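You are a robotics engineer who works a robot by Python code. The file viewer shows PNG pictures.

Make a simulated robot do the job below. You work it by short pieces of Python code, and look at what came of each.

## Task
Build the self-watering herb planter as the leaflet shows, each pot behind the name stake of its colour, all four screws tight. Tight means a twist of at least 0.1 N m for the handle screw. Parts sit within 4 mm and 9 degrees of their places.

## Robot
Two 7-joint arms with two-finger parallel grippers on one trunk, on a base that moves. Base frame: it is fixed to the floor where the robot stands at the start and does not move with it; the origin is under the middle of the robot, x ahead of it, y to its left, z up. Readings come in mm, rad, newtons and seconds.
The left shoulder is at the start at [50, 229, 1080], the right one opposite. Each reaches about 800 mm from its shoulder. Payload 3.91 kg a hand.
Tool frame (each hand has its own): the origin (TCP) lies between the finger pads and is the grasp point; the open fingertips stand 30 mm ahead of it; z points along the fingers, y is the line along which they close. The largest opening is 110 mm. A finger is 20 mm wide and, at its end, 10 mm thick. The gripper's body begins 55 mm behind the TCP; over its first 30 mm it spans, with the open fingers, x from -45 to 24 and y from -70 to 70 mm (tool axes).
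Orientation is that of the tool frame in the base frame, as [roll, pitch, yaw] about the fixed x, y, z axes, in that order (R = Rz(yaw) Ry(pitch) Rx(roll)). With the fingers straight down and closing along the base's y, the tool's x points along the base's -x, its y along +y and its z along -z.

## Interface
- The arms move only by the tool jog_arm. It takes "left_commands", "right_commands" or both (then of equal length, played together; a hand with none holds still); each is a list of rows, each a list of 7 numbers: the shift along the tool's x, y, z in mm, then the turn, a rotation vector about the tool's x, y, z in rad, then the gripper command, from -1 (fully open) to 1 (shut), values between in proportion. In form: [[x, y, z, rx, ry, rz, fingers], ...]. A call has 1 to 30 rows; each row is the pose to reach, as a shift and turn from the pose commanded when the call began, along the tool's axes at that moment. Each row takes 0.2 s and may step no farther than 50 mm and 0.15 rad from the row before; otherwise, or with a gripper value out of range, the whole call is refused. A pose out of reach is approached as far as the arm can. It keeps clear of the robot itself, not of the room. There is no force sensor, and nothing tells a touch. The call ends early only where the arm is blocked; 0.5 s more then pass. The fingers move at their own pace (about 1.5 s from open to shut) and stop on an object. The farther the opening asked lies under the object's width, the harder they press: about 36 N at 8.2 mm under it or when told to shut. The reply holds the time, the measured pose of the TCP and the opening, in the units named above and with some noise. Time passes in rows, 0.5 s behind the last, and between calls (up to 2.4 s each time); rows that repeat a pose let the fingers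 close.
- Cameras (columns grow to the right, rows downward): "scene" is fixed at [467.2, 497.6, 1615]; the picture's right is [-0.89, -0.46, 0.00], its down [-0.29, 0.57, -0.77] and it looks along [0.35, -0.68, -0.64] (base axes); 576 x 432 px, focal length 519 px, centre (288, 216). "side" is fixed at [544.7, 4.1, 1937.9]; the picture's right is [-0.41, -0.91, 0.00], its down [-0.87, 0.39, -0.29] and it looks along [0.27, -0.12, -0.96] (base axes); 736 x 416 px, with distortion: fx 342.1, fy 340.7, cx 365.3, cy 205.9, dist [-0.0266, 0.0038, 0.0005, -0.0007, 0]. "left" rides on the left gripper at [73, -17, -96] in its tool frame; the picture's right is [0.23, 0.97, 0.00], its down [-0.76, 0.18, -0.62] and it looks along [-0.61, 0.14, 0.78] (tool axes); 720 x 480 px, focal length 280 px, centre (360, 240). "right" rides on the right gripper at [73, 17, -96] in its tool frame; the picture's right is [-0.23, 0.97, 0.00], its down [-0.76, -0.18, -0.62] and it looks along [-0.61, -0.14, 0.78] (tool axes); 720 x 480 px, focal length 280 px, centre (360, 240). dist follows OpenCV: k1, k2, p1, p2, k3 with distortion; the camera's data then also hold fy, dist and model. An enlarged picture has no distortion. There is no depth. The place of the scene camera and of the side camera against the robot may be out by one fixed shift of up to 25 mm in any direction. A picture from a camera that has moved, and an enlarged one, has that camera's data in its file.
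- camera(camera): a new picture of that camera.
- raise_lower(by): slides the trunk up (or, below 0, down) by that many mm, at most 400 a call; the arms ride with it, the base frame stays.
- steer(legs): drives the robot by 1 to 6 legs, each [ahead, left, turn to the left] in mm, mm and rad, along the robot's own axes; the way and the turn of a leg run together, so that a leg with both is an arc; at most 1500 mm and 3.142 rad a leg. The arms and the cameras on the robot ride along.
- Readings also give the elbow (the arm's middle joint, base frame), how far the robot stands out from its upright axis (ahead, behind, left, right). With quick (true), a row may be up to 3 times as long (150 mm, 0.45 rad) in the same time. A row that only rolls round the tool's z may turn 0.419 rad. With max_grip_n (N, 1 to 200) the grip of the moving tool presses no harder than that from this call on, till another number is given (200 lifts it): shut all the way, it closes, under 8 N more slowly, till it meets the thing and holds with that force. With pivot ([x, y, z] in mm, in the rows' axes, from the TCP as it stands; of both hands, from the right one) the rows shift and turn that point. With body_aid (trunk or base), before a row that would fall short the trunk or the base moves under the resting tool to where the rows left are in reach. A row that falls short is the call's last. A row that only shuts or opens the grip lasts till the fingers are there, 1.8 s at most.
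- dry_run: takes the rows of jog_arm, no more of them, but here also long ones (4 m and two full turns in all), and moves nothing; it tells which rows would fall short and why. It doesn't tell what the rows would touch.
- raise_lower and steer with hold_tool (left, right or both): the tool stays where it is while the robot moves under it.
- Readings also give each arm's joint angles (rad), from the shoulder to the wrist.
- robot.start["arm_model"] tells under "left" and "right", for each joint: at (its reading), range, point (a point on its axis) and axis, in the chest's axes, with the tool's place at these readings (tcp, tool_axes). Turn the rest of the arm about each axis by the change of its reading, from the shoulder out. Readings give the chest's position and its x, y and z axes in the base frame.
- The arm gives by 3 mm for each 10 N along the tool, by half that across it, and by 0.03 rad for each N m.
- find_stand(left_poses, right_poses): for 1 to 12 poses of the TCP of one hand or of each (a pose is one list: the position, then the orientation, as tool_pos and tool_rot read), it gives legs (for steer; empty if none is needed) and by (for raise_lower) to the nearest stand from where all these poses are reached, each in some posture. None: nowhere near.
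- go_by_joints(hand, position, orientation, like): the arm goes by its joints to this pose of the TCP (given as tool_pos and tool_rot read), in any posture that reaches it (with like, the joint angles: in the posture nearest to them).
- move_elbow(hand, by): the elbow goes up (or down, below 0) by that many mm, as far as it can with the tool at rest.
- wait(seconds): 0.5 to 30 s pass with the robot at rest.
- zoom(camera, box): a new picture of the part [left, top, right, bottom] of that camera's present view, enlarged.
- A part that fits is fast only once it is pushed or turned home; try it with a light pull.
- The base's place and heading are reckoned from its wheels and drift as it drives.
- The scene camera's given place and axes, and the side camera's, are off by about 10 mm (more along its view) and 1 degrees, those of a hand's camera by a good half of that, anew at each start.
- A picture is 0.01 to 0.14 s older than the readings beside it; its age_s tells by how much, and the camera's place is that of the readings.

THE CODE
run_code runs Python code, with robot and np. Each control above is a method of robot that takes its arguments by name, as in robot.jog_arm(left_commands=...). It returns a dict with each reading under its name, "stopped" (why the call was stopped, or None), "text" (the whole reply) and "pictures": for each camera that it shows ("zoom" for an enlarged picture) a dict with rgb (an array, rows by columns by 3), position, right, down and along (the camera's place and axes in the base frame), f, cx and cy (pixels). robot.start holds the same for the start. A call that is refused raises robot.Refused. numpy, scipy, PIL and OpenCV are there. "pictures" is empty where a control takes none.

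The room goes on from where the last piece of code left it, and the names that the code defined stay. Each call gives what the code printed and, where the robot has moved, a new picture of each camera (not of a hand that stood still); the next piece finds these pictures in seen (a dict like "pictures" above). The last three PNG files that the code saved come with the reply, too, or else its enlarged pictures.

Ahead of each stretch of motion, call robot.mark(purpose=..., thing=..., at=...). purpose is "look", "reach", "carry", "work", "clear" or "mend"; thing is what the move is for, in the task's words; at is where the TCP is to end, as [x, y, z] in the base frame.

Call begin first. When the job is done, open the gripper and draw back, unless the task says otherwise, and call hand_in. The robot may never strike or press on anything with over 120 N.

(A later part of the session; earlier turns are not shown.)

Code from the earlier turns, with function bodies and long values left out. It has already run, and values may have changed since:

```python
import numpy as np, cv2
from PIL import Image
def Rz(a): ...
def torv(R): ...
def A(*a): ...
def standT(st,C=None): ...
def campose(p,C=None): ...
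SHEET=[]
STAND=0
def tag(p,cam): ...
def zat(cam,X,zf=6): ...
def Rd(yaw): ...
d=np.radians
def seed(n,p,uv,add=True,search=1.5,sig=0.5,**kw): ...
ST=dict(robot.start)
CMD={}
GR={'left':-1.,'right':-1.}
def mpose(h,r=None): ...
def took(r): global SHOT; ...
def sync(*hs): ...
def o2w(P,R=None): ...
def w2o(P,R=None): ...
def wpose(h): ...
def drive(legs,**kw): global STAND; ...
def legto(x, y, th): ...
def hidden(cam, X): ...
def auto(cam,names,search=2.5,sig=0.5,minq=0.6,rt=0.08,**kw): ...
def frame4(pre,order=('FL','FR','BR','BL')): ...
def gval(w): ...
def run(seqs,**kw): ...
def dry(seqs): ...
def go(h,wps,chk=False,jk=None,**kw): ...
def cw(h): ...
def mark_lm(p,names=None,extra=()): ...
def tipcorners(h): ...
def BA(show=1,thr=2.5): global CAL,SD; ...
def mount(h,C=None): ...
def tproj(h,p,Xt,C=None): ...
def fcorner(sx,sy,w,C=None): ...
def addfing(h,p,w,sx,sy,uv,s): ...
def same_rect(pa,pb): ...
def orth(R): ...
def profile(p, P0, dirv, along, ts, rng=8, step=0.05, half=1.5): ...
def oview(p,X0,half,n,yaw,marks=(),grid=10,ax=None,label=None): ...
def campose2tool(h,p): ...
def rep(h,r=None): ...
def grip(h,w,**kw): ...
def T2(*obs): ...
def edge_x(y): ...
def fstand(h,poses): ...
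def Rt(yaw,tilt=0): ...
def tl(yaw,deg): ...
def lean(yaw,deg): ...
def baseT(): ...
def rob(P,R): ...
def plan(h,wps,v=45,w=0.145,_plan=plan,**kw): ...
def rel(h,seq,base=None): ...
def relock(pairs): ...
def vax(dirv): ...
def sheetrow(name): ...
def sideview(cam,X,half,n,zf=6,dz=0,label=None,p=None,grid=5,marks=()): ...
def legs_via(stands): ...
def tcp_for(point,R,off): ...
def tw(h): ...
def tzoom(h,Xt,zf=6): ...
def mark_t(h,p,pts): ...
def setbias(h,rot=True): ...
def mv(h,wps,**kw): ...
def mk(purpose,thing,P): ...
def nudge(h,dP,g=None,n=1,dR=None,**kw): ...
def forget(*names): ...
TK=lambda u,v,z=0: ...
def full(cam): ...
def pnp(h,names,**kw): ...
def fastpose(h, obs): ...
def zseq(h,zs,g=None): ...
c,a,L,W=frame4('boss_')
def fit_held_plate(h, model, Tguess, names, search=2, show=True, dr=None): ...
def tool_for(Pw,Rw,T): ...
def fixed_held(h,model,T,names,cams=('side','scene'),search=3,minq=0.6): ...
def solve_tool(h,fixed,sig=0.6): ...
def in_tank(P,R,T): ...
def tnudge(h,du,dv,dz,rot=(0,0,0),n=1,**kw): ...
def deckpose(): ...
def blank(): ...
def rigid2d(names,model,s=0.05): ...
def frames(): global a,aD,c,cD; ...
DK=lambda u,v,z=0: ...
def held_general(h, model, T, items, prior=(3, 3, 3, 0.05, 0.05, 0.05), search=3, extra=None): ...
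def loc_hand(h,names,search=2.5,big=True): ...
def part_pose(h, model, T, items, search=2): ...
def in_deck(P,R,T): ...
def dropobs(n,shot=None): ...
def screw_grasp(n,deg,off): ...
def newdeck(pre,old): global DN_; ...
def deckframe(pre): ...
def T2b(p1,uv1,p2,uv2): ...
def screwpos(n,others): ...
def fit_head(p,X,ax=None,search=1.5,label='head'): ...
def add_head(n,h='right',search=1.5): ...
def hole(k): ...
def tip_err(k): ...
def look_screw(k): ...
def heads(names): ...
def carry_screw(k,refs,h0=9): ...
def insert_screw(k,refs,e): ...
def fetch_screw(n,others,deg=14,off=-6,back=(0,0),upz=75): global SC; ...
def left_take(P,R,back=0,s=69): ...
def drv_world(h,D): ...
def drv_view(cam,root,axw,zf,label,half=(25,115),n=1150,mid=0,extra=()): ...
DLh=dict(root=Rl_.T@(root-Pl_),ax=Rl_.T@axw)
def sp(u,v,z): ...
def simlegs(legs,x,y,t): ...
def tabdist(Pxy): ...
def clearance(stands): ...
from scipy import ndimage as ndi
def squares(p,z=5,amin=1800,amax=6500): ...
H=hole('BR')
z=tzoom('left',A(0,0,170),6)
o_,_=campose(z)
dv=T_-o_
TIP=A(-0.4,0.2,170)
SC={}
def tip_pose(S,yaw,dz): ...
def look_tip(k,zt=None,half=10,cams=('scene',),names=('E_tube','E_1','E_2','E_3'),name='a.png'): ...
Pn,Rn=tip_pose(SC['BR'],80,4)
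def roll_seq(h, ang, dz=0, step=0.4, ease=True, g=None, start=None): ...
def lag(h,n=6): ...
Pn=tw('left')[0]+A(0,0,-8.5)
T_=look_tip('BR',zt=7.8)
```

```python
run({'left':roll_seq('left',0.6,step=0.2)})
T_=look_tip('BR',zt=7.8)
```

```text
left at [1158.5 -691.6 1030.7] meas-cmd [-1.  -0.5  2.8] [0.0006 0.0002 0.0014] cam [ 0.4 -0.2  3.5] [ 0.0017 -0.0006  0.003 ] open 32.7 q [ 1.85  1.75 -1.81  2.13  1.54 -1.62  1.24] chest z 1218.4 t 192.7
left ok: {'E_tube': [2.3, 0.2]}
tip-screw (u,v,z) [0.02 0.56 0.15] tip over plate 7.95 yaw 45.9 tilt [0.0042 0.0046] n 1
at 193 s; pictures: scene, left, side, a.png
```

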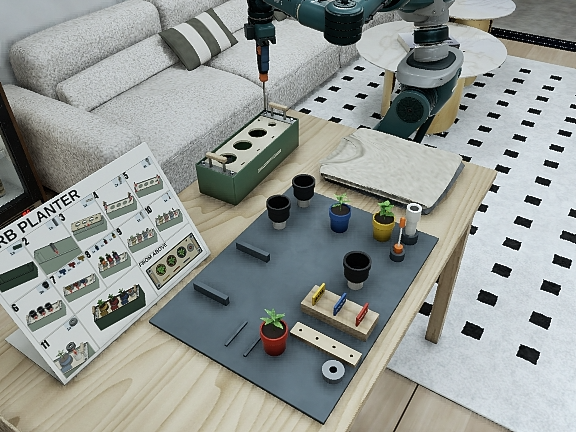

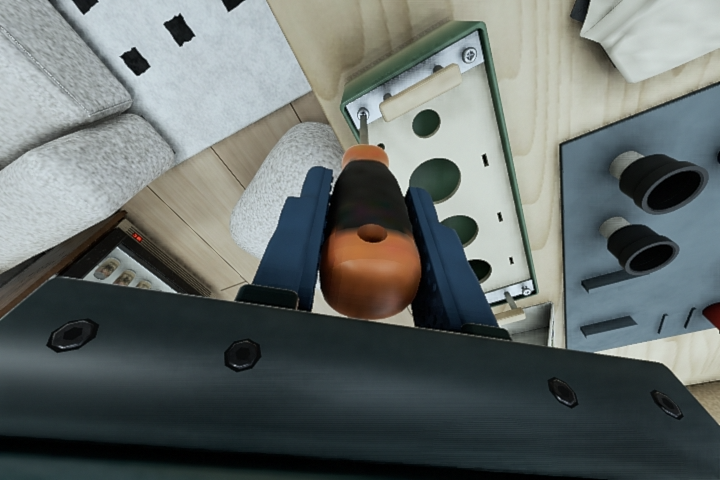

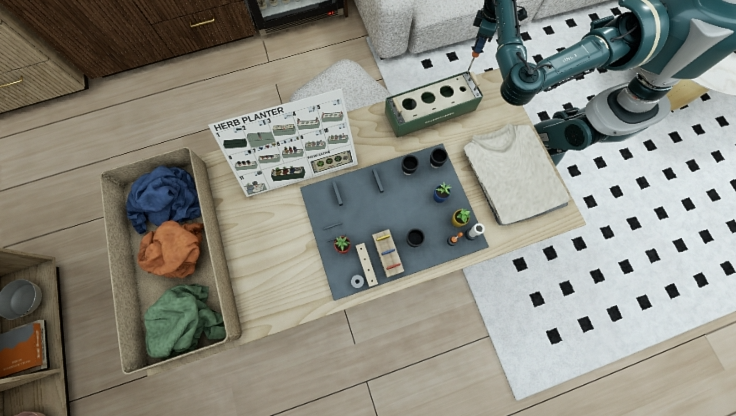

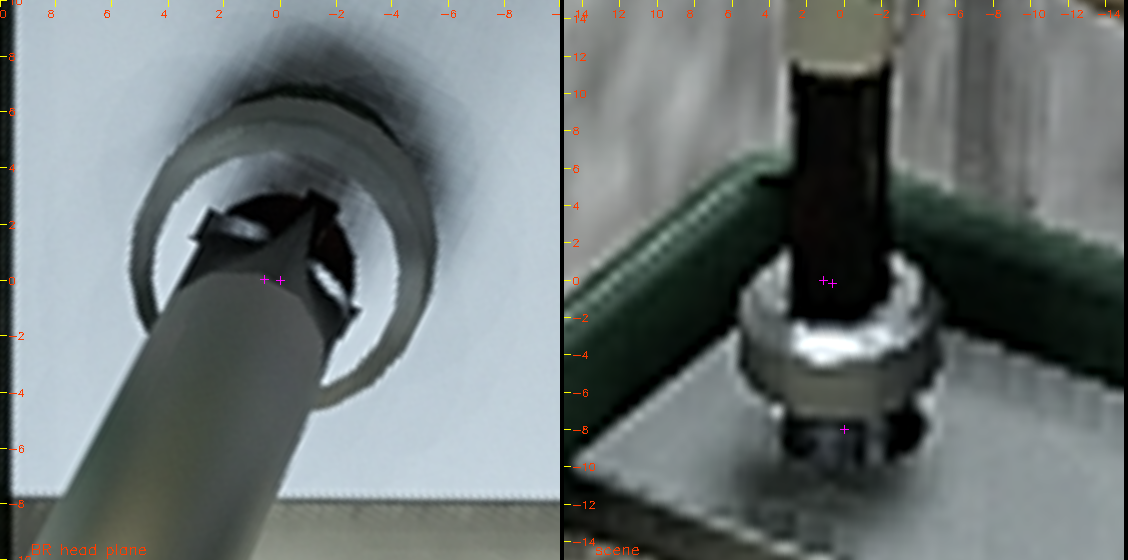

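```python
print(ST["left joints allow a turn about the tool's z of"])
run({'left':roll_seq('left',4.1,step=0.4)})
T_=look_tip('BR',zt=7.1)
print(ST["left joints allow a turn about the tool's z of"])
```

```text
[4.189, -1.745]
left at [1159.7 -692.5 1029.7] meas-cmd [ 0.2 -1.3  1.8] [ 0.0046 -0.0004  0.0042] cam [-1.5 -1.4  2.5] [ 0.004  -0.0002  0.0046] open 32.7 q [ 1.81  1.75 -1.77  2.14  1.54 -1.62 -2.85] chest z 1217.7 t 195.4
left ok: {'E_1': [1.0, -1.4], 'E_2': [1.0, -1.3], 'E_3': [0.9, -1.3]}
tip-screw (u,v,z) [ 0.03 -0.56 -0.1 ] tip over plate 7.0 yaw 171.1 tilt [0.0046 0.0075] n 3
[0.0, -5.76]
at 195 s; pictures: scene, left, side, a.png
```

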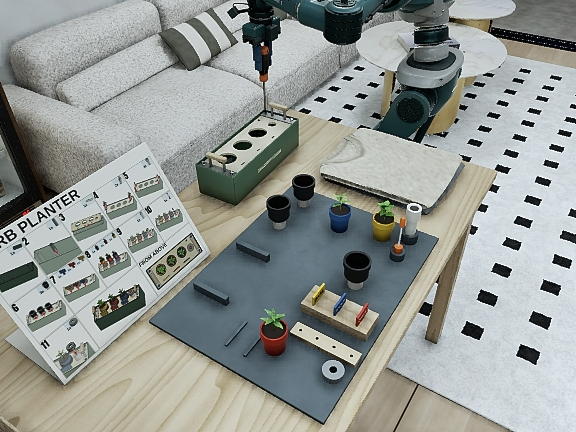

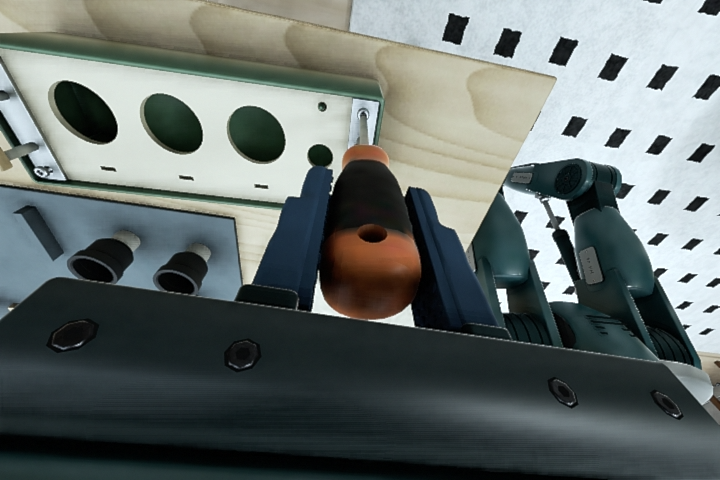

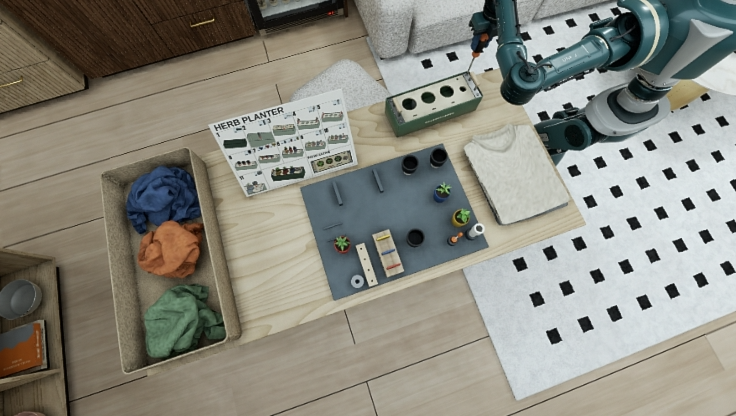

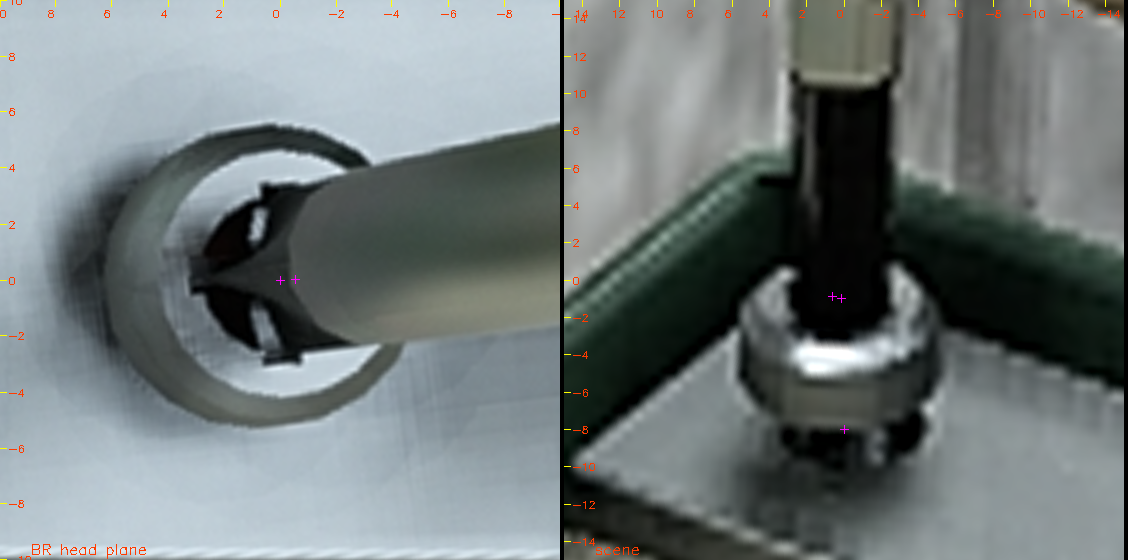

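```python
def back_seq(h,ang,lift=8.0,dP=(0,0,0)):
    P,R=CMD[h]; g=GR[h]; dP=standT(STAND)[0].T@np.asarray(dP,float)
    s=[(P+A(0,0,lift*0.55),R,g),(P+A(0,0,lift),R,g)]
    s+=roll_seq(h,-ang,step=0.41,start=(P+A(0,0,lift)+dP,R))
    return s
run({'left':back_seq('left',d(273))})
T_=look_tip('BR',zt=7.1)
```

```text
left at [1158.7 -690.6 1033.9] meas-cmd [-0.9  0.5 -2. ] [ 0.0003  0.0008 -0.0054] cam [-2.  -0.1 -2.2] [-0.0011  0.0027 -0.0057] open 32.7 q [ 1.8   1.75 -1.74  2.14  1.56 -1.64  1.91] chest z 1217.1 t 198.6
left ok: {'E_tube': [0.6, 0.0]}
tip-screw (u,v,z) [ 0.29 -0.93  3.26] tip over plate 10.36 yaw 83.5 tilt [0.0018 0.002 ] n 1
at 199 s; pictures: scene, left, side, a.png
```

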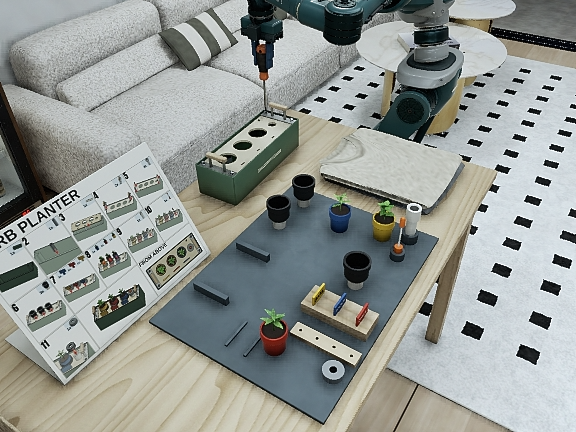

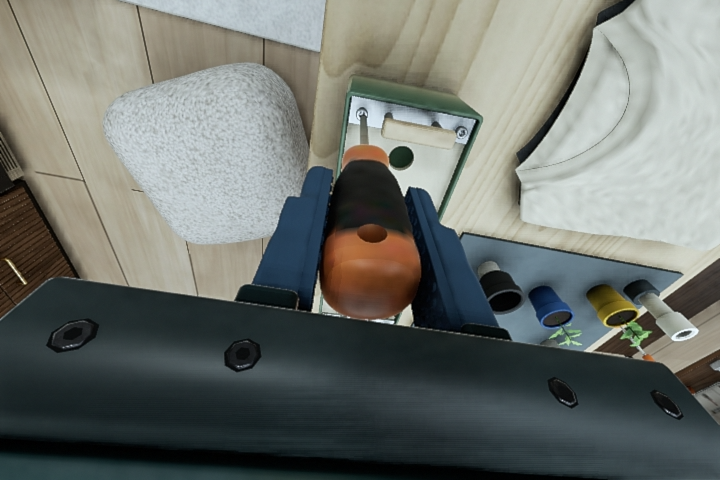

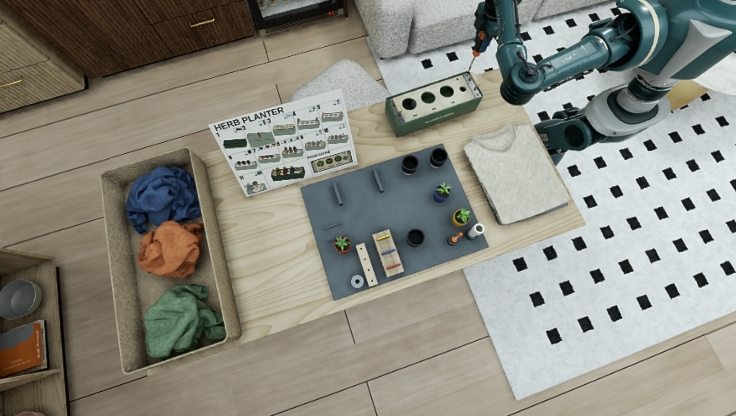

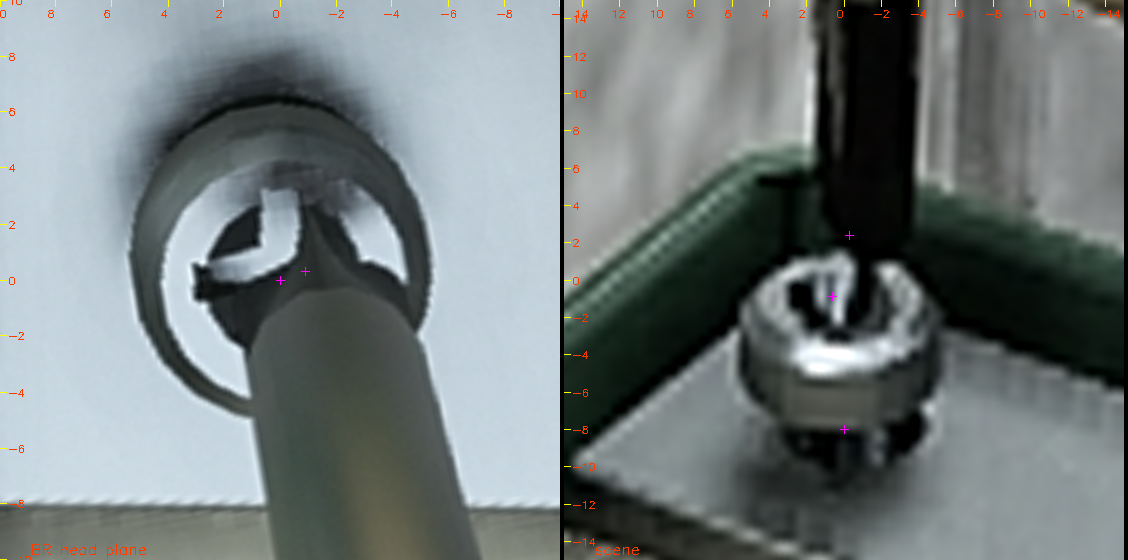

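```python
TIP=A(-0.3,0.7,170)
def in_seq(h,down,ang,e=(0,0,0),dz=0.0,fine=0.0):
    P,R=CMD[h]; g=GR[h]; e=standT(STAND)[0].T@np.asarray(e,float)
    s=[(P+e+A(0,0,-down*0.15),R,g),(P+e+A(0,0,-down*0.6),R,g),(P+e+A(0,0,-down),R,g)]
    s+=[(s[-1][0],R@Rz(0.15),g)]
    s+=roll_seq(h,ang-0.15,step=0.4,dz=dz,start=s[-1])
    return s
P_,R_=tw('left'); e=SC['BR']-(P_+R_@TIP); e[2]=0; print(Rz(-a)@e)
run({'left':in_seq('left',8.0,d(272),e=e*0.85,dz=-0.7)})
T_=look_tip('BR',zt=6.4)
```

```text
[-0.3555  1.4319  0.    ]
left at [1160.5 -690.3 1028.3] meas-cmd [-0.3  0.6  1.1] [-0.0015  0.0065  0.0047] cam [-0.6  0.1  1.7] [-0.0017  0.0081  0.0028] open 32.7 q [ 1.84  1.74 -1.81  2.12  1.55 -1.63 -2.84] chest z 1217.1 t 202.2
left ok: {'E_1': [2.1, -1.1], 'E_2': [2.1, -0.9], 'E_3': [2.0, -0.7]}
tip-screw (u,v,z) [ 0.45 -0.69 -0.42] tip over plate 5.98 yaw 172.0 tilt [-0.0043  0.0019] n 3
at 202 s; pictures: scene, left, side, a.png
```

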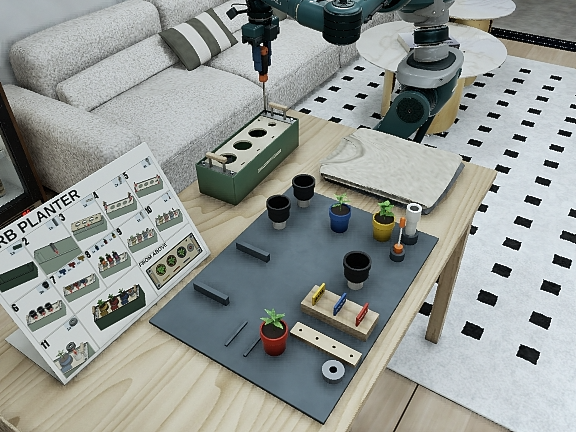

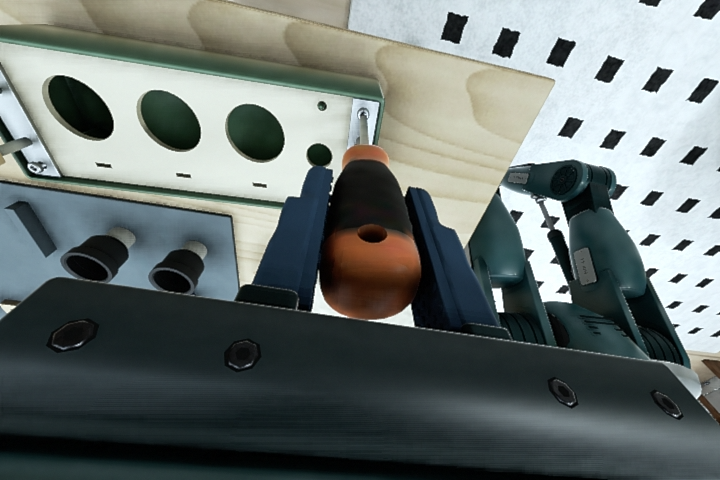

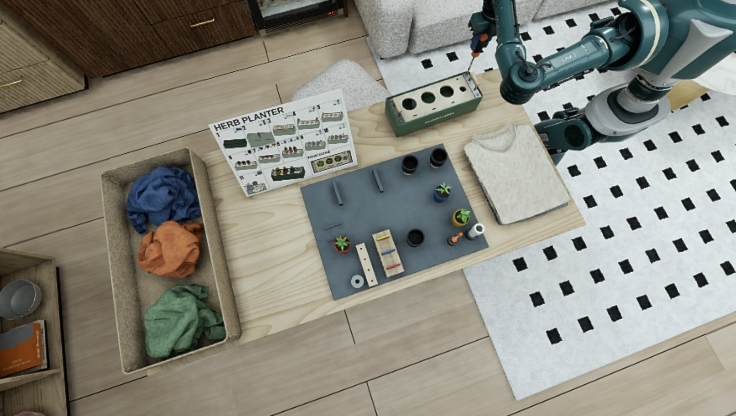

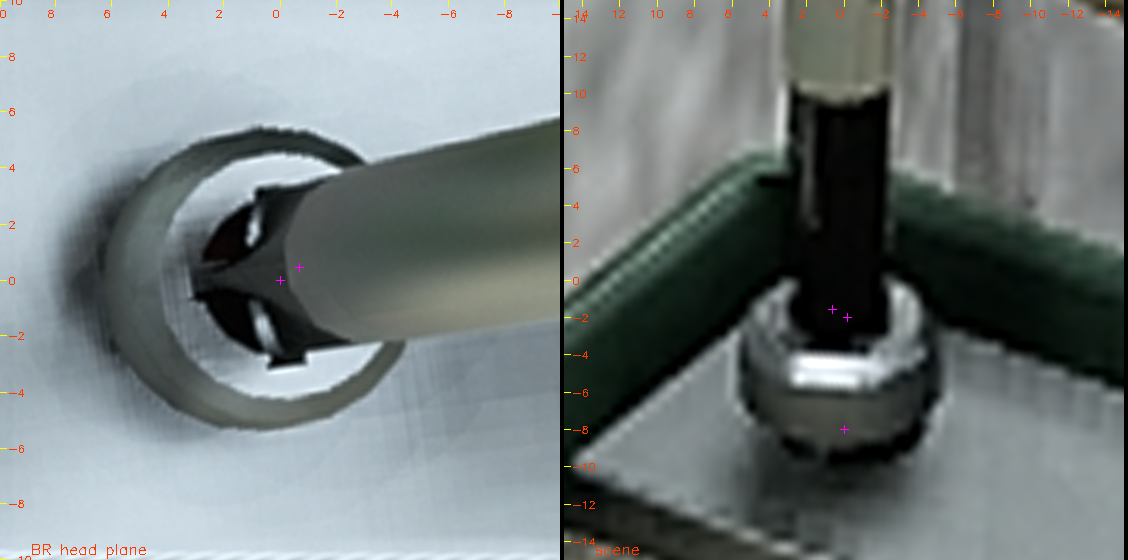

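```python
def tip_err(k,names=('E_tube','E_1','E_2','E_3')):
    full('left'); o=auto('left',list(names),search=2.0); SHEET.clear()
    if o: fastpose('left',o)
    P_,R_=tw('left'); e=SC[k]-(P_+R_@TIP); print('hover: tip-screw (u,v)',np.round(Rz(-a)@-e,2)[:2],'tip over plate',round((P_+R_@TIP)[2]-hole(k)[2],2)); e[2]=0
    return e if o else None
def cycle(k,ang=d(272),back=d(273),dz=-0.75,lift=8.0):
    run({'left':back_seq('left',back,lift)})
    e=tip_err(k)
    if e is None or np.linalg.norm(e)>3.5: print('check'); return False
    z=tzoom('left',A(0,0,175),6); im=oview(z,SC[k],10,400,a,grid=2,label='hover'); SHEET.clear(); Image.fromarray(im).save('h.png')
    run({'left':in_seq('left',lift,ang,e=e*0.7 if np.linalg.norm(e)>0.6 else 0*e,dz=dz*ang/d(272))}); return True
cycle('BR',back=d(272))
T_=look_tip('BR',zt=5.6)
```

```text
left at [1159.5 -690.9 1032.9] meas-cmd [-1.2  0.  -2.3] [-0.0025  0.0031 -0.0024] cam [-1.3 -1.2 -1.8] [-0.0014  0.0031 -0.0037] open 32.7 q [ 1.76  1.74 -1.71  2.13  1.57 -1.63  1.91] chest z 1216.4 t 205.5
left ok: {'E_tube': [0.6, -1.2]}
hover: tip-screw (u,v) [0.13 0.39] tip over plate 10.43
left at [1160.5 -691.1 1029.4] meas-cmd [-0.3 -0.2  2.9] [0.0005 0.0063 0.0037] cam [-1.1 -0.2  2. ] [-0.      0.0077  0.0031] open 32.7 q [ 1.77  1.74 -1.74  2.13  1.55 -1.62 -2.83] chest z 1216.5 t 209.2
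left ok: {'E_1': [2.0, -1.3], 'E_2': [1.9, -0.9], 'E_3': [1.7, -0.6]}
tip-screw (u,v,z) [ 0.64 -0.57  0.24] tip over plate 5.84 yaw 172.1 tilt [-0.0037  0.0042] n 3
at 209 s; pictures: scene, side, h.png, a.png
```

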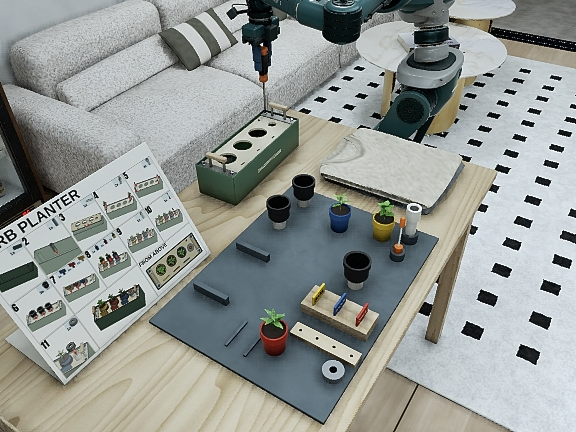

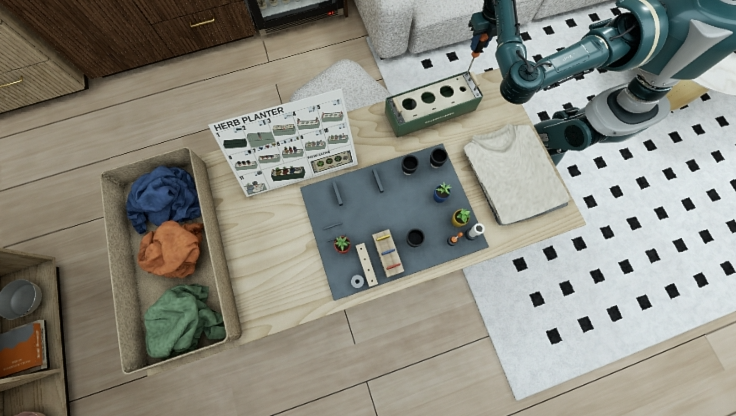

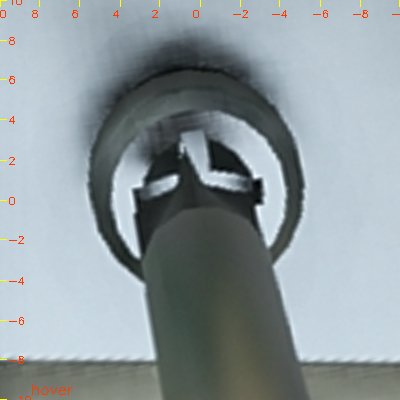

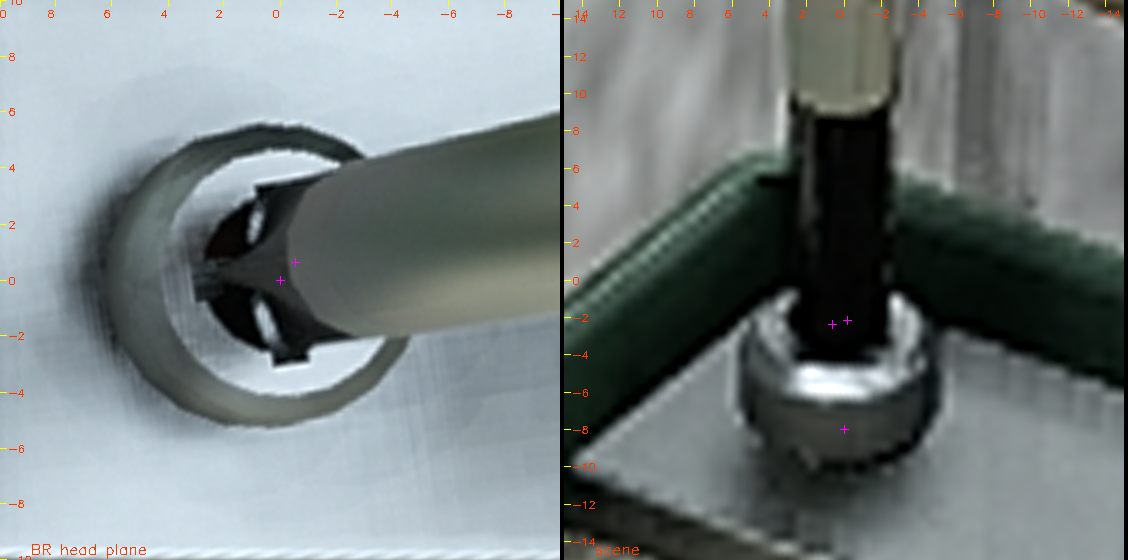

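```python
S0=SC['BR'].copy(); S0[2]=hole('BR')[2]
z=tzoom('left',A(0,0,175),6)
th_=np.linspace(0,2*np.pi,73); circ=lambda C,r: C+r*np.c_[np.cos(th_),np.sin(th_),0*th_]
oview(z,S0,16,800,a,grid=2,marks=[S0],label='hand, plate plane')
zs_=zat('scene',S0,6)
oview(zs_,S0,16,800,a,grid=2,marks=[S0,circ(S0,5.35)],label='scene, plate plane')
sheetrow('a.png')
zz=zat('scene',S0,6); print(zz['rgb'].shape, np.abs(zz['rgb'].astype(int)-zs_['rgb']).mean())
```

```text
(432, 576, 3) 0.7978770147462277
at 209 s; pictures: a.png
```

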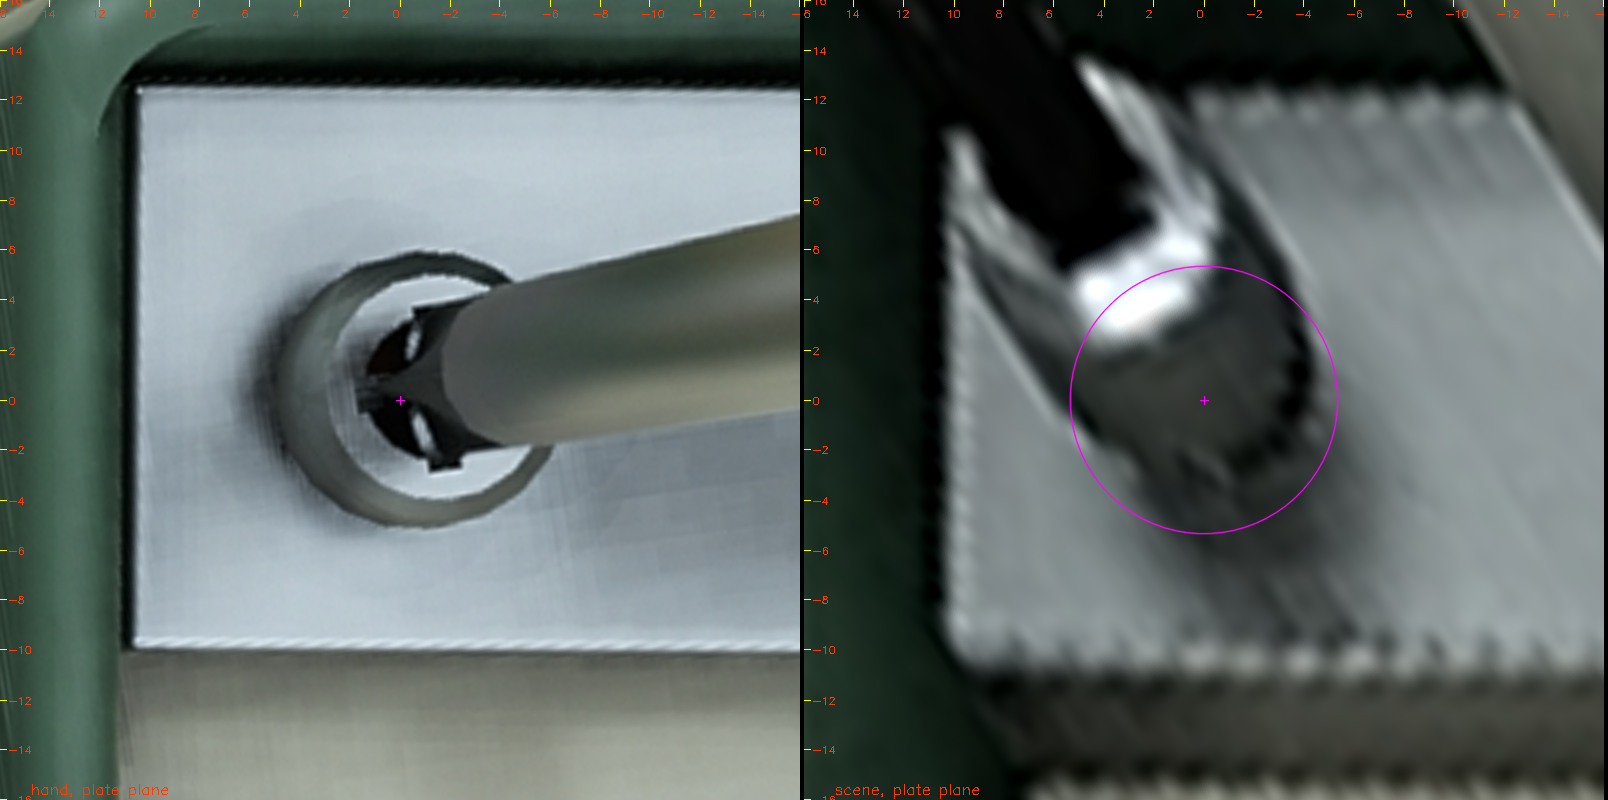

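```python
def gapview(k,cam='scene',half=14,n=560):
    S0=SC[k].copy(); S0[2]=hole(k)[2]
    zs_=zat(cam,S0,6); acc=zs_['rgb'].astype(float)
    for i in range(2): acc+=zat(cam,S0,6)['rgb']
    zs_['rgb']=(acc/3).astype(np.uint8)
    oview(zs_,S0,half,n,a,grid=2,marks=[S0,circ(S0,5.35)],label=cam+' plate plane')
def report(k,zt,name='a.png'):
    full('left'); o=auto('left',['E_tube','E_1','E_2','E_3'],search=2.0); SHEET.clear()
    if o: fastpose('left',o)
    P_,R_=tw('left'); T_=P_+R_@TIP; S=SC[k].copy(); S[2]=hole(k)[2]+zt
    z=tzoom('left',A(0,0,175),6)
    oview(z,S,10,480,a,grid=2,marks=[S],label=k+' head plane')
    sideview('scene',hole(k),(15,15),480,zf=6,dz=8,label='scene',marks=[hole(k)],grid=2)
    gapview(k,n=480)
    sheetrow(name)
    Rc=cw('left')[1]
    print('tip over plate',round(T_[2]-hole(k)[2],2),'yaw',round(np.degrees(np.arctan2(-R_[1,0],-R_[0,0])),1),'roll lag',round(-torv(CMD['left'][1].T@mpose('left')[1])[2],4))
cycle('BR',back=d(272))
report('BR',4.9)
```

```text
left at [1159.3 -689.6 1033.3] meas-cmd [-1.5  1.3 -1.2] [-0.0014  0.004  -0.0014] cam [-1.7  1.7 -1.3] [-0.0027  0.0033 -0.0005] open 32.7 q [ 1.86  1.75 -1.81  2.13  1.55 -1.63  1.9 ] chest z 1218.1 t 212.5
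left ok: {'E_tube': [0.5, 1.3]}
hover: tip-screw (u,v) [-0.43 -0.13] tip over plate 9.37
left at [1159.7 -691.2 1028.2] meas-cmd [-1.1 -0.3  2.5] [0.002  0.0102 0.0017] cam [-1.2 -1.6  0.4] [0.0026 0.0099 0.0022] open 32.7 q [ 1.79  1.74 -1.77  2.13  1.55 -1.61 -2.84] chest z 1217.5 t 216.2
left ok: {'E_tube': [1.6, -1.6], 'E_1': [1.4, -2.8], 'E_2': [1.5, -2.4], 'E_3': [1.5, -1.9]}
tip over plate 3.96 yaw 171.9 roll lag 0.0017
at 216 s; pictures: scene, side, h.png, a.png
```

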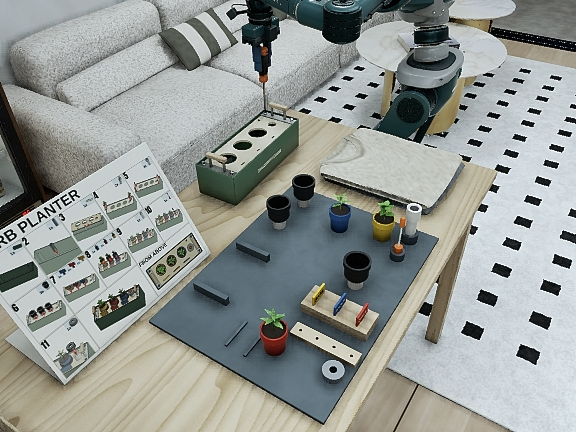

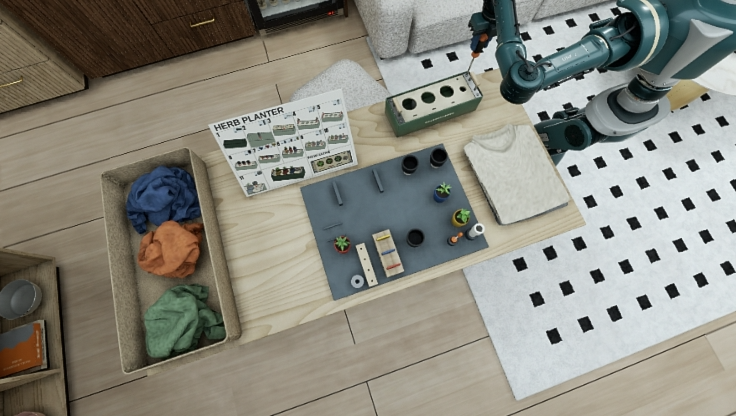

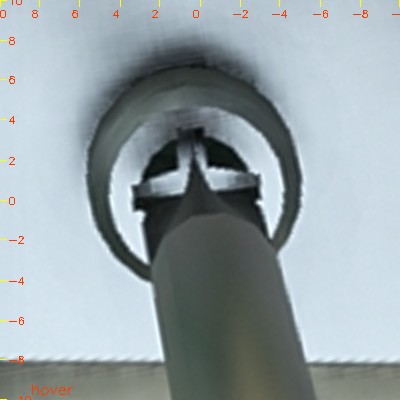

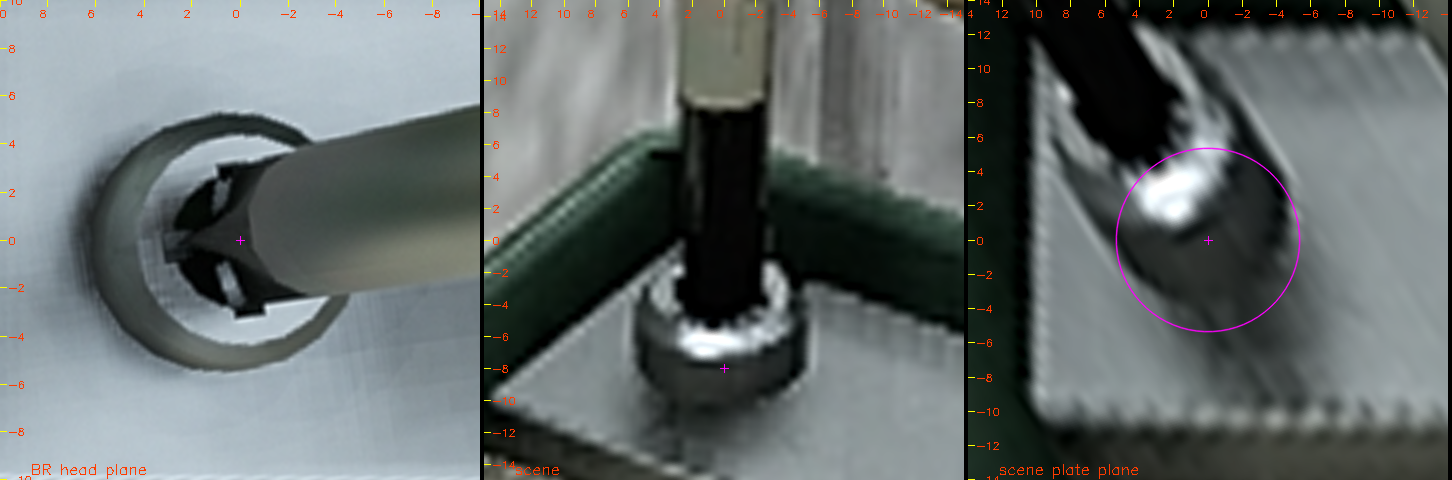

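```python
def hole_px():
    z=robot.zoom(camera='left',box=[312,193,432,273])['pictures']['zoom']; im=z['rgb'].astype(float)
    r_=im[...,0]; sub=np.zeros(r_.shape,bool); sub[195:330,200:520]=True
    g=cv2.GaussianBlur(im,(0,0),2); m=(g[...,0]<95)&(g[...,0]>1.5*g[...,2])&sub
    lab,n=ndi.label(m)
    if n==0: return None,z
    i=1+np.argmax(ndi.sum(m,lab,range(1,n+1))); ys,xs=np.nonzero(lab==i)
    return A(0.5*(xs.min()+xs.max()),ys.max()),z
def rlag():
    pp=tag(robot.camera(camera='left')['pictures']['left'],'left'); P2,R2=campose2tool('left',pp)
    return -0.5*(torv(CMD['left'][1].T@R2)[2]+torv(CMD['left'][1].T@mpose('left')[1])[2])
h0,z0=hole_px(); print(h0,rlag())
Image.fromarray(z0['rgb'].astype(np.uint8)).save('h.png')
```

```text
[359.5 303. ] 0.0019470612393828217
at 216 s; pictures: h.png
```

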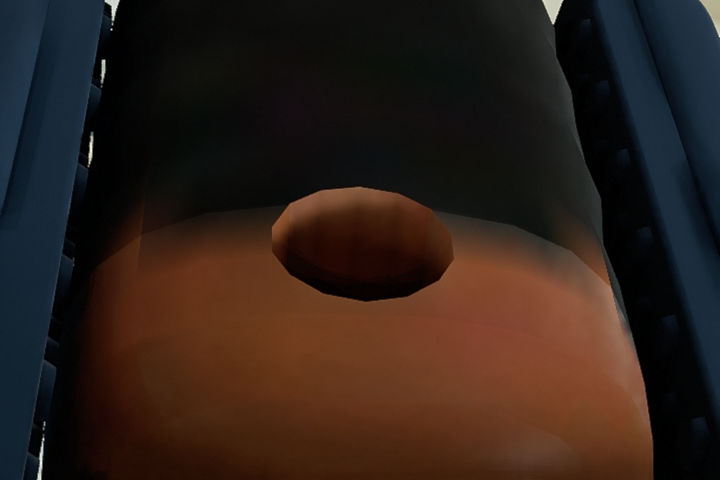

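```python
def hole_px():
    z=robot.zoom(camera='left',box=[312,193,432,273])['pictures']['zoom']; g=cv2.GaussianBlur(z['rgb'].astype(float),(0,0),1.5)
    m=(g[...,0]>1.45*g[...,1])&(g[...,0]>45); m[:, :120]=False; m[:,600:]=False; m[:100]=False
    ys,xs=np.nonzero(m); y0=ys.min(); k=ys<y0+16
    return A(xs[k].mean(),y0)
HP0=hole_px(); print(HP0)
def feel(maxang,step=0.4,thr=0.011):
    tot=0; h0=hole_px()
    while tot<maxang-1e-3:
        st=min(step,maxang-tot); r=run({'left':roll_seq('left',st,dz=-st/6.283,step=0.41)}); tot+=st
        L_=rlag(); hp=hole_px()
        print('  turned',round(np.degrees(tot)),'lag',round(L_,4),'twist deg',round((hp[0]-h0[0])/5.4,1),'axial px',hp[1]-h0[1])
        if r.get('stopped') or L_>thr or abs(hp[0]-h0[0])>8: return tot,True
    return tot,False
if cycle('BR',ang=d(88),back=d(272)):
    print(rlag(),hole_px())
    print(feel(d(184)))
report('BR',4.4)
```

```text
[354.0425 187.    ]
left at [1159.4 -692.6 1032. ] meas-cmd [-1.4 -1.7 -1.7] [-0.0005  0.0029 -0.0014] cam [-1.9 -0.3 -2.2] [-0.0015  0.001  -0.0011] open 32.7 q [ 1.82  1.75 -1.78  2.13  1.55 -1.63  1.91] chest z 1217.1 t 219.5
left ok: {'E_tube': [0.7, -0.8]}
hover: tip-screw (u,v) [-0.37  0.07] tip over plate 8.4
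left at [1159.5 -691.6 1027.5] meas-cmd [-1.3 -0.7  2. ] [0.0022 0.0045 0.0073] cam [ 0.1 -0.7  1.9] [-0.0001  0.0055  0.0059] open 32.7 q [ 1.8   1.74 -1.78  2.13  1.54 -1.61  0.38] chest z 1218.7 t 221.4
0.006590396154987297 [354.5497 189.    ]
left at [1160.3 -693.6 1027.8] meas-cmd [-0.5 -2.7  2.4] [0.0056 0.0104 0.0033] cam [ 0.2 -1.7  1.5] [0.0056 0.0089 0.0029] open 32.7 q [ 1.77  1.74 -1.75  2.13  1.54 -1.61 -0.02] chest z 1218.7 t 222.2
  turned 23 lag 0.0031 twist deg 0.1 axial px 1.0
left at [1160.1 -693.5 1027.8] meas-cmd [-0.7 -2.6  2.5] [0.0035 0.006  0.0053] cam [-0.1 -1.8  0.9] [0.0046 0.0083 0.0037] open 32.7 q [ 1.82  1.74 -1.79  2.13  1.54 -1.61 -0.42] chest z 1218.4 t 222.8
  turned 46 lag 0.0045 twist deg 0.1 axial px 3.0
left at [1159.9 -691.1 1026.7] meas-cmd [-0.9 -0.2  1.4] [-0.0003  0.0051  0.0013] cam [-1.1 -0.8  2.1] [0.0016 0.0025 0.0021] open 32.7 q [ 1.78  1.74 -1.77  2.13  1.54 -1.61 -0.82] chest z 1218.4 t 223.4
  turned 69 lag 0.0017 twist deg 0.0 axial px 2.0
left at [1160.2 -691.2 1026.6] meas-cmd [-0.6 -0.3  1.4] [0.0018 0.0059 0.0013] cam [-0.3 -0.7  0.8] [0.0029 0.0058 0.0023] open 32.7 q [ 1.83  1.74 -1.81  2.13  1.54 -1.61 -1.22] chest z 1218.5 t 224.1
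  turned 92 lag 0.0018 twist deg -0.0 axial px 1.0
left at [1158.9 -690.3 1026.9] meas-cmd [-1.9  0.6  1.7] [-0.0035  0.0066  0.0023] cam [-0.6 -1.1  1.6] [-0.0017  0.0063  0.0018] open 32.7 q [ 1.8   1.74 -1.78  2.13  1.55 -1.61 -1.63] chest z 1218.5 t 224.8
  turned 115 lag 0.0021 twist deg 0.0 axial px 0.0
left at [1159.2 -690.8 1026.8] meas-cmd [-1.6  0.1  1.7] [0.0017 0.009  0.0043] cam [-1.1 -0.2  2.5] [0.0022 0.0081 0.0044] open 32.7 q [ 1.77  1.74 -1.75  2.13  1.55 -1.6  -2.02] chest z 1218.5 t 225.3
  turned 138 lag 0.0043 twist deg 0.1 axial px 0.0
left at [1160.3 -692.1 1027.3] meas-cmd [-0.5 -1.2  2.3] [0.0031 0.0098 0.0023] cam [-0.6 -0.9  1.7] [0.0026 0.0112 0.002 ] open 32.7 q [ 1.8   1.74 -1.78  2.12  1.55 -1.61 -2.42] chest z 1217.5 t 226.0
  turned 160 lag 0.0021 twist deg 0.3 axial px -1.0
left at [1160.  -691.7 1027.3] meas-cmd [-0.8 -0.8  2.3] [0.0006 0.0073 0.0013] cam [-0.8 -0.2  1.2] [-0.001   0.0087  0.0037] open 32.7 q [ 1.77  1.74 -1.75  2.13  1.55 -1.61 -2.83] chest z 1217.5 t 226.6
  turned 183 lag 0.0025 twist deg 0.0 axial px 0.0
left at [1160.  -691.9 1027.3] meas-cmd [-0.8 -1.   2.3] [-0.      0.0104  0.0037] cam [-1.7  0.2  1.3] [-0.0002  0.0077  0.0062] open 32.7 q [ 1.77  1.74 -1.75  2.13  1.55 -1.61 -2.83] chest z 1217.5 t 226.9
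  turned 184 lag 0.005 twist deg 0.0 axial px 0.0
(np.float64(3.2114058236695664), False)
left ok: {'E_1': [1.1, -0.9], 'E_2': [1.1, -0.6], 'E_3': [1.0, -0.2]}
tip over plate 3.71 yaw 172.2 roll lag 0.0037
at 227 s; pictures: scene, side, h.png, a.png
```

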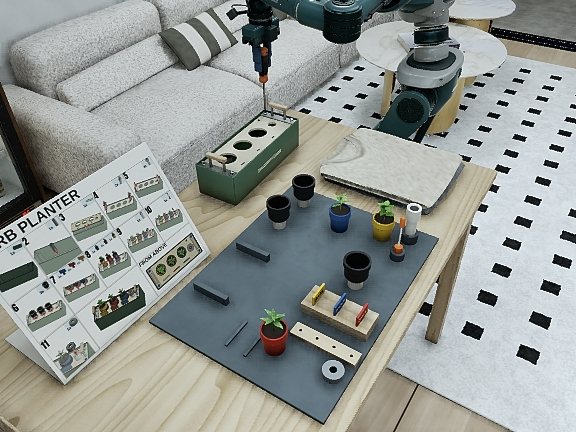

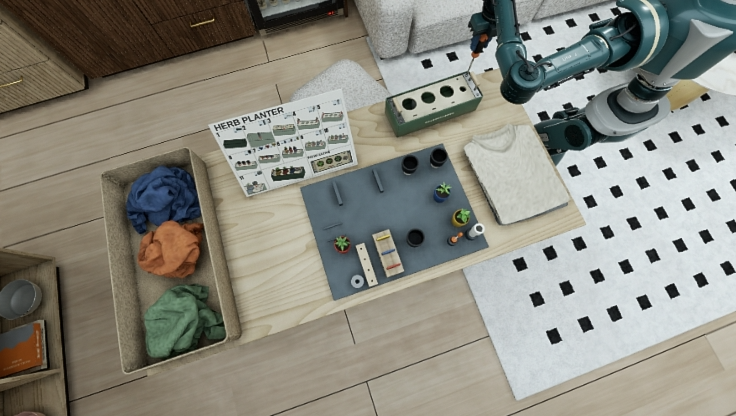

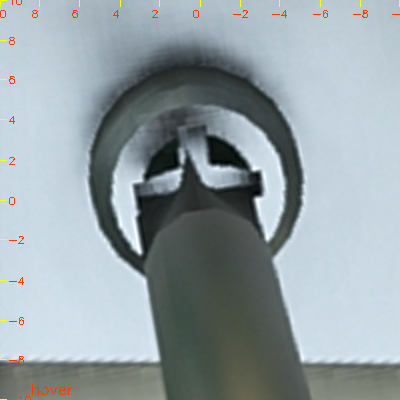

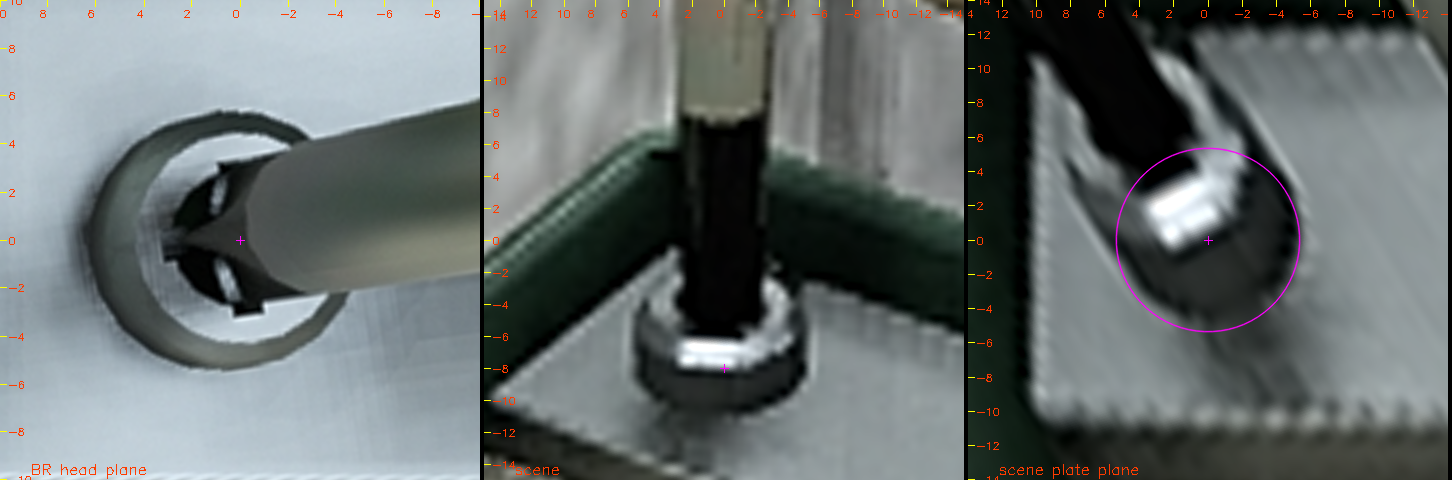

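```python
if cycle('BR',ang=d(45),back=d(272)):
    print(rlag(),hole_px())
    print(feel(d(227)))
report('BR',4.2)
```

```text
left at [1159.6 -691.  1030.5] meas-cmd [-1.2 -0.1 -2.5] [-0.0044  0.0043 -0.0034] cam [-1.1 -0.  -1.8] [-0.0032  0.0042 -0.0021] open 32.7 q [ 1.82  1.74 -1.78  2.13  1.56 -1.63  1.9 ] chest z 1217.1 t 230.1
left ok: {'E_tube': [0.8, -0.1]}
hover: tip-screw (u,v) [0.24 0.15] tip over plate 7.89
left at [1161.2 -691.  1026.7] meas-cmd [ 0.4 -0.1  1.9] [-0.0007  0.0057  0.003 ] cam [-0.6 -0.1  1.3] [0.0002 0.0062 0.004 ] open 32.7 q [ 1.75  1.74 -1.73  2.13  1.55 -1.6   1.13] chest z 1216.4 t 231.7
0.0035120586790886735 [356.0384 190.    ]
left at [1159.1 -692.6 1026.7] meas-cmd [-1.7 -1.7  1.9] [0.0049 0.0073 0.006 ] cam [-0.7 -2.5  1.4] [0.0049 0.0074 0.0053] open 32.7 q [ 1.78  1.74 -1.76  2.13  1.54 -1.61  0.74] chest z 1215.9 t 232.3
  turned 23 lag 0.0056 twist deg -0.1 axial px -2.0
left at [1159.2 -692.1 1026.6] meas-cmd [-1.6 -1.2  1.9] [0.0014 0.0063 0.0058] cam [-0.5  0.6  1.2] [0.0031 0.0083 0.0051] open 32.7 q [ 1.75  1.74 -1.73  2.13  1.55 -1.6   0.33] chest z 1215.9 t 233.0
  turned 46 lag 0.0054 twist deg -0.1 axial px -1.0
left at [1159.4 -692.3 1026.6] meas-cmd [-1.4 -1.4  2. ] [0.0022 0.0074 0.0068] cam [-1.2 -0.6  2.4] [0.0035 0.0081 0.0066] open 32.7 q [ 1.79  1.74 -1.77  2.13  1.55 -1.61 -0.07] chest z 1217.0 t 233.5
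  turned 69 lag 0.0067 twist deg 0.1 axial px 0.0
left at [1159.2 -692.5 1026.6] meas-cmd [-1.6 -1.6  2. ] [0.0021 0.0058 0.0158] cam [-0.2 -1.2  1.4] [0.0049 0.0061 0.0157] open 32.7 q [ 1.76  1.74 -1.74  2.13  1.55 -1.61 -0.46] chest z 1217.0 t 234.1
  turned 92 lag 0.0157 twist deg -0.1 axial px 0.0
(1.6, True)
left ok: {'E_tube': [2.4, 0.1]}
tip over plate 2.36 yaw -52.0 roll lag 0.0158
at 234 s; pictures: scene, left, side, h.png, a.png
```

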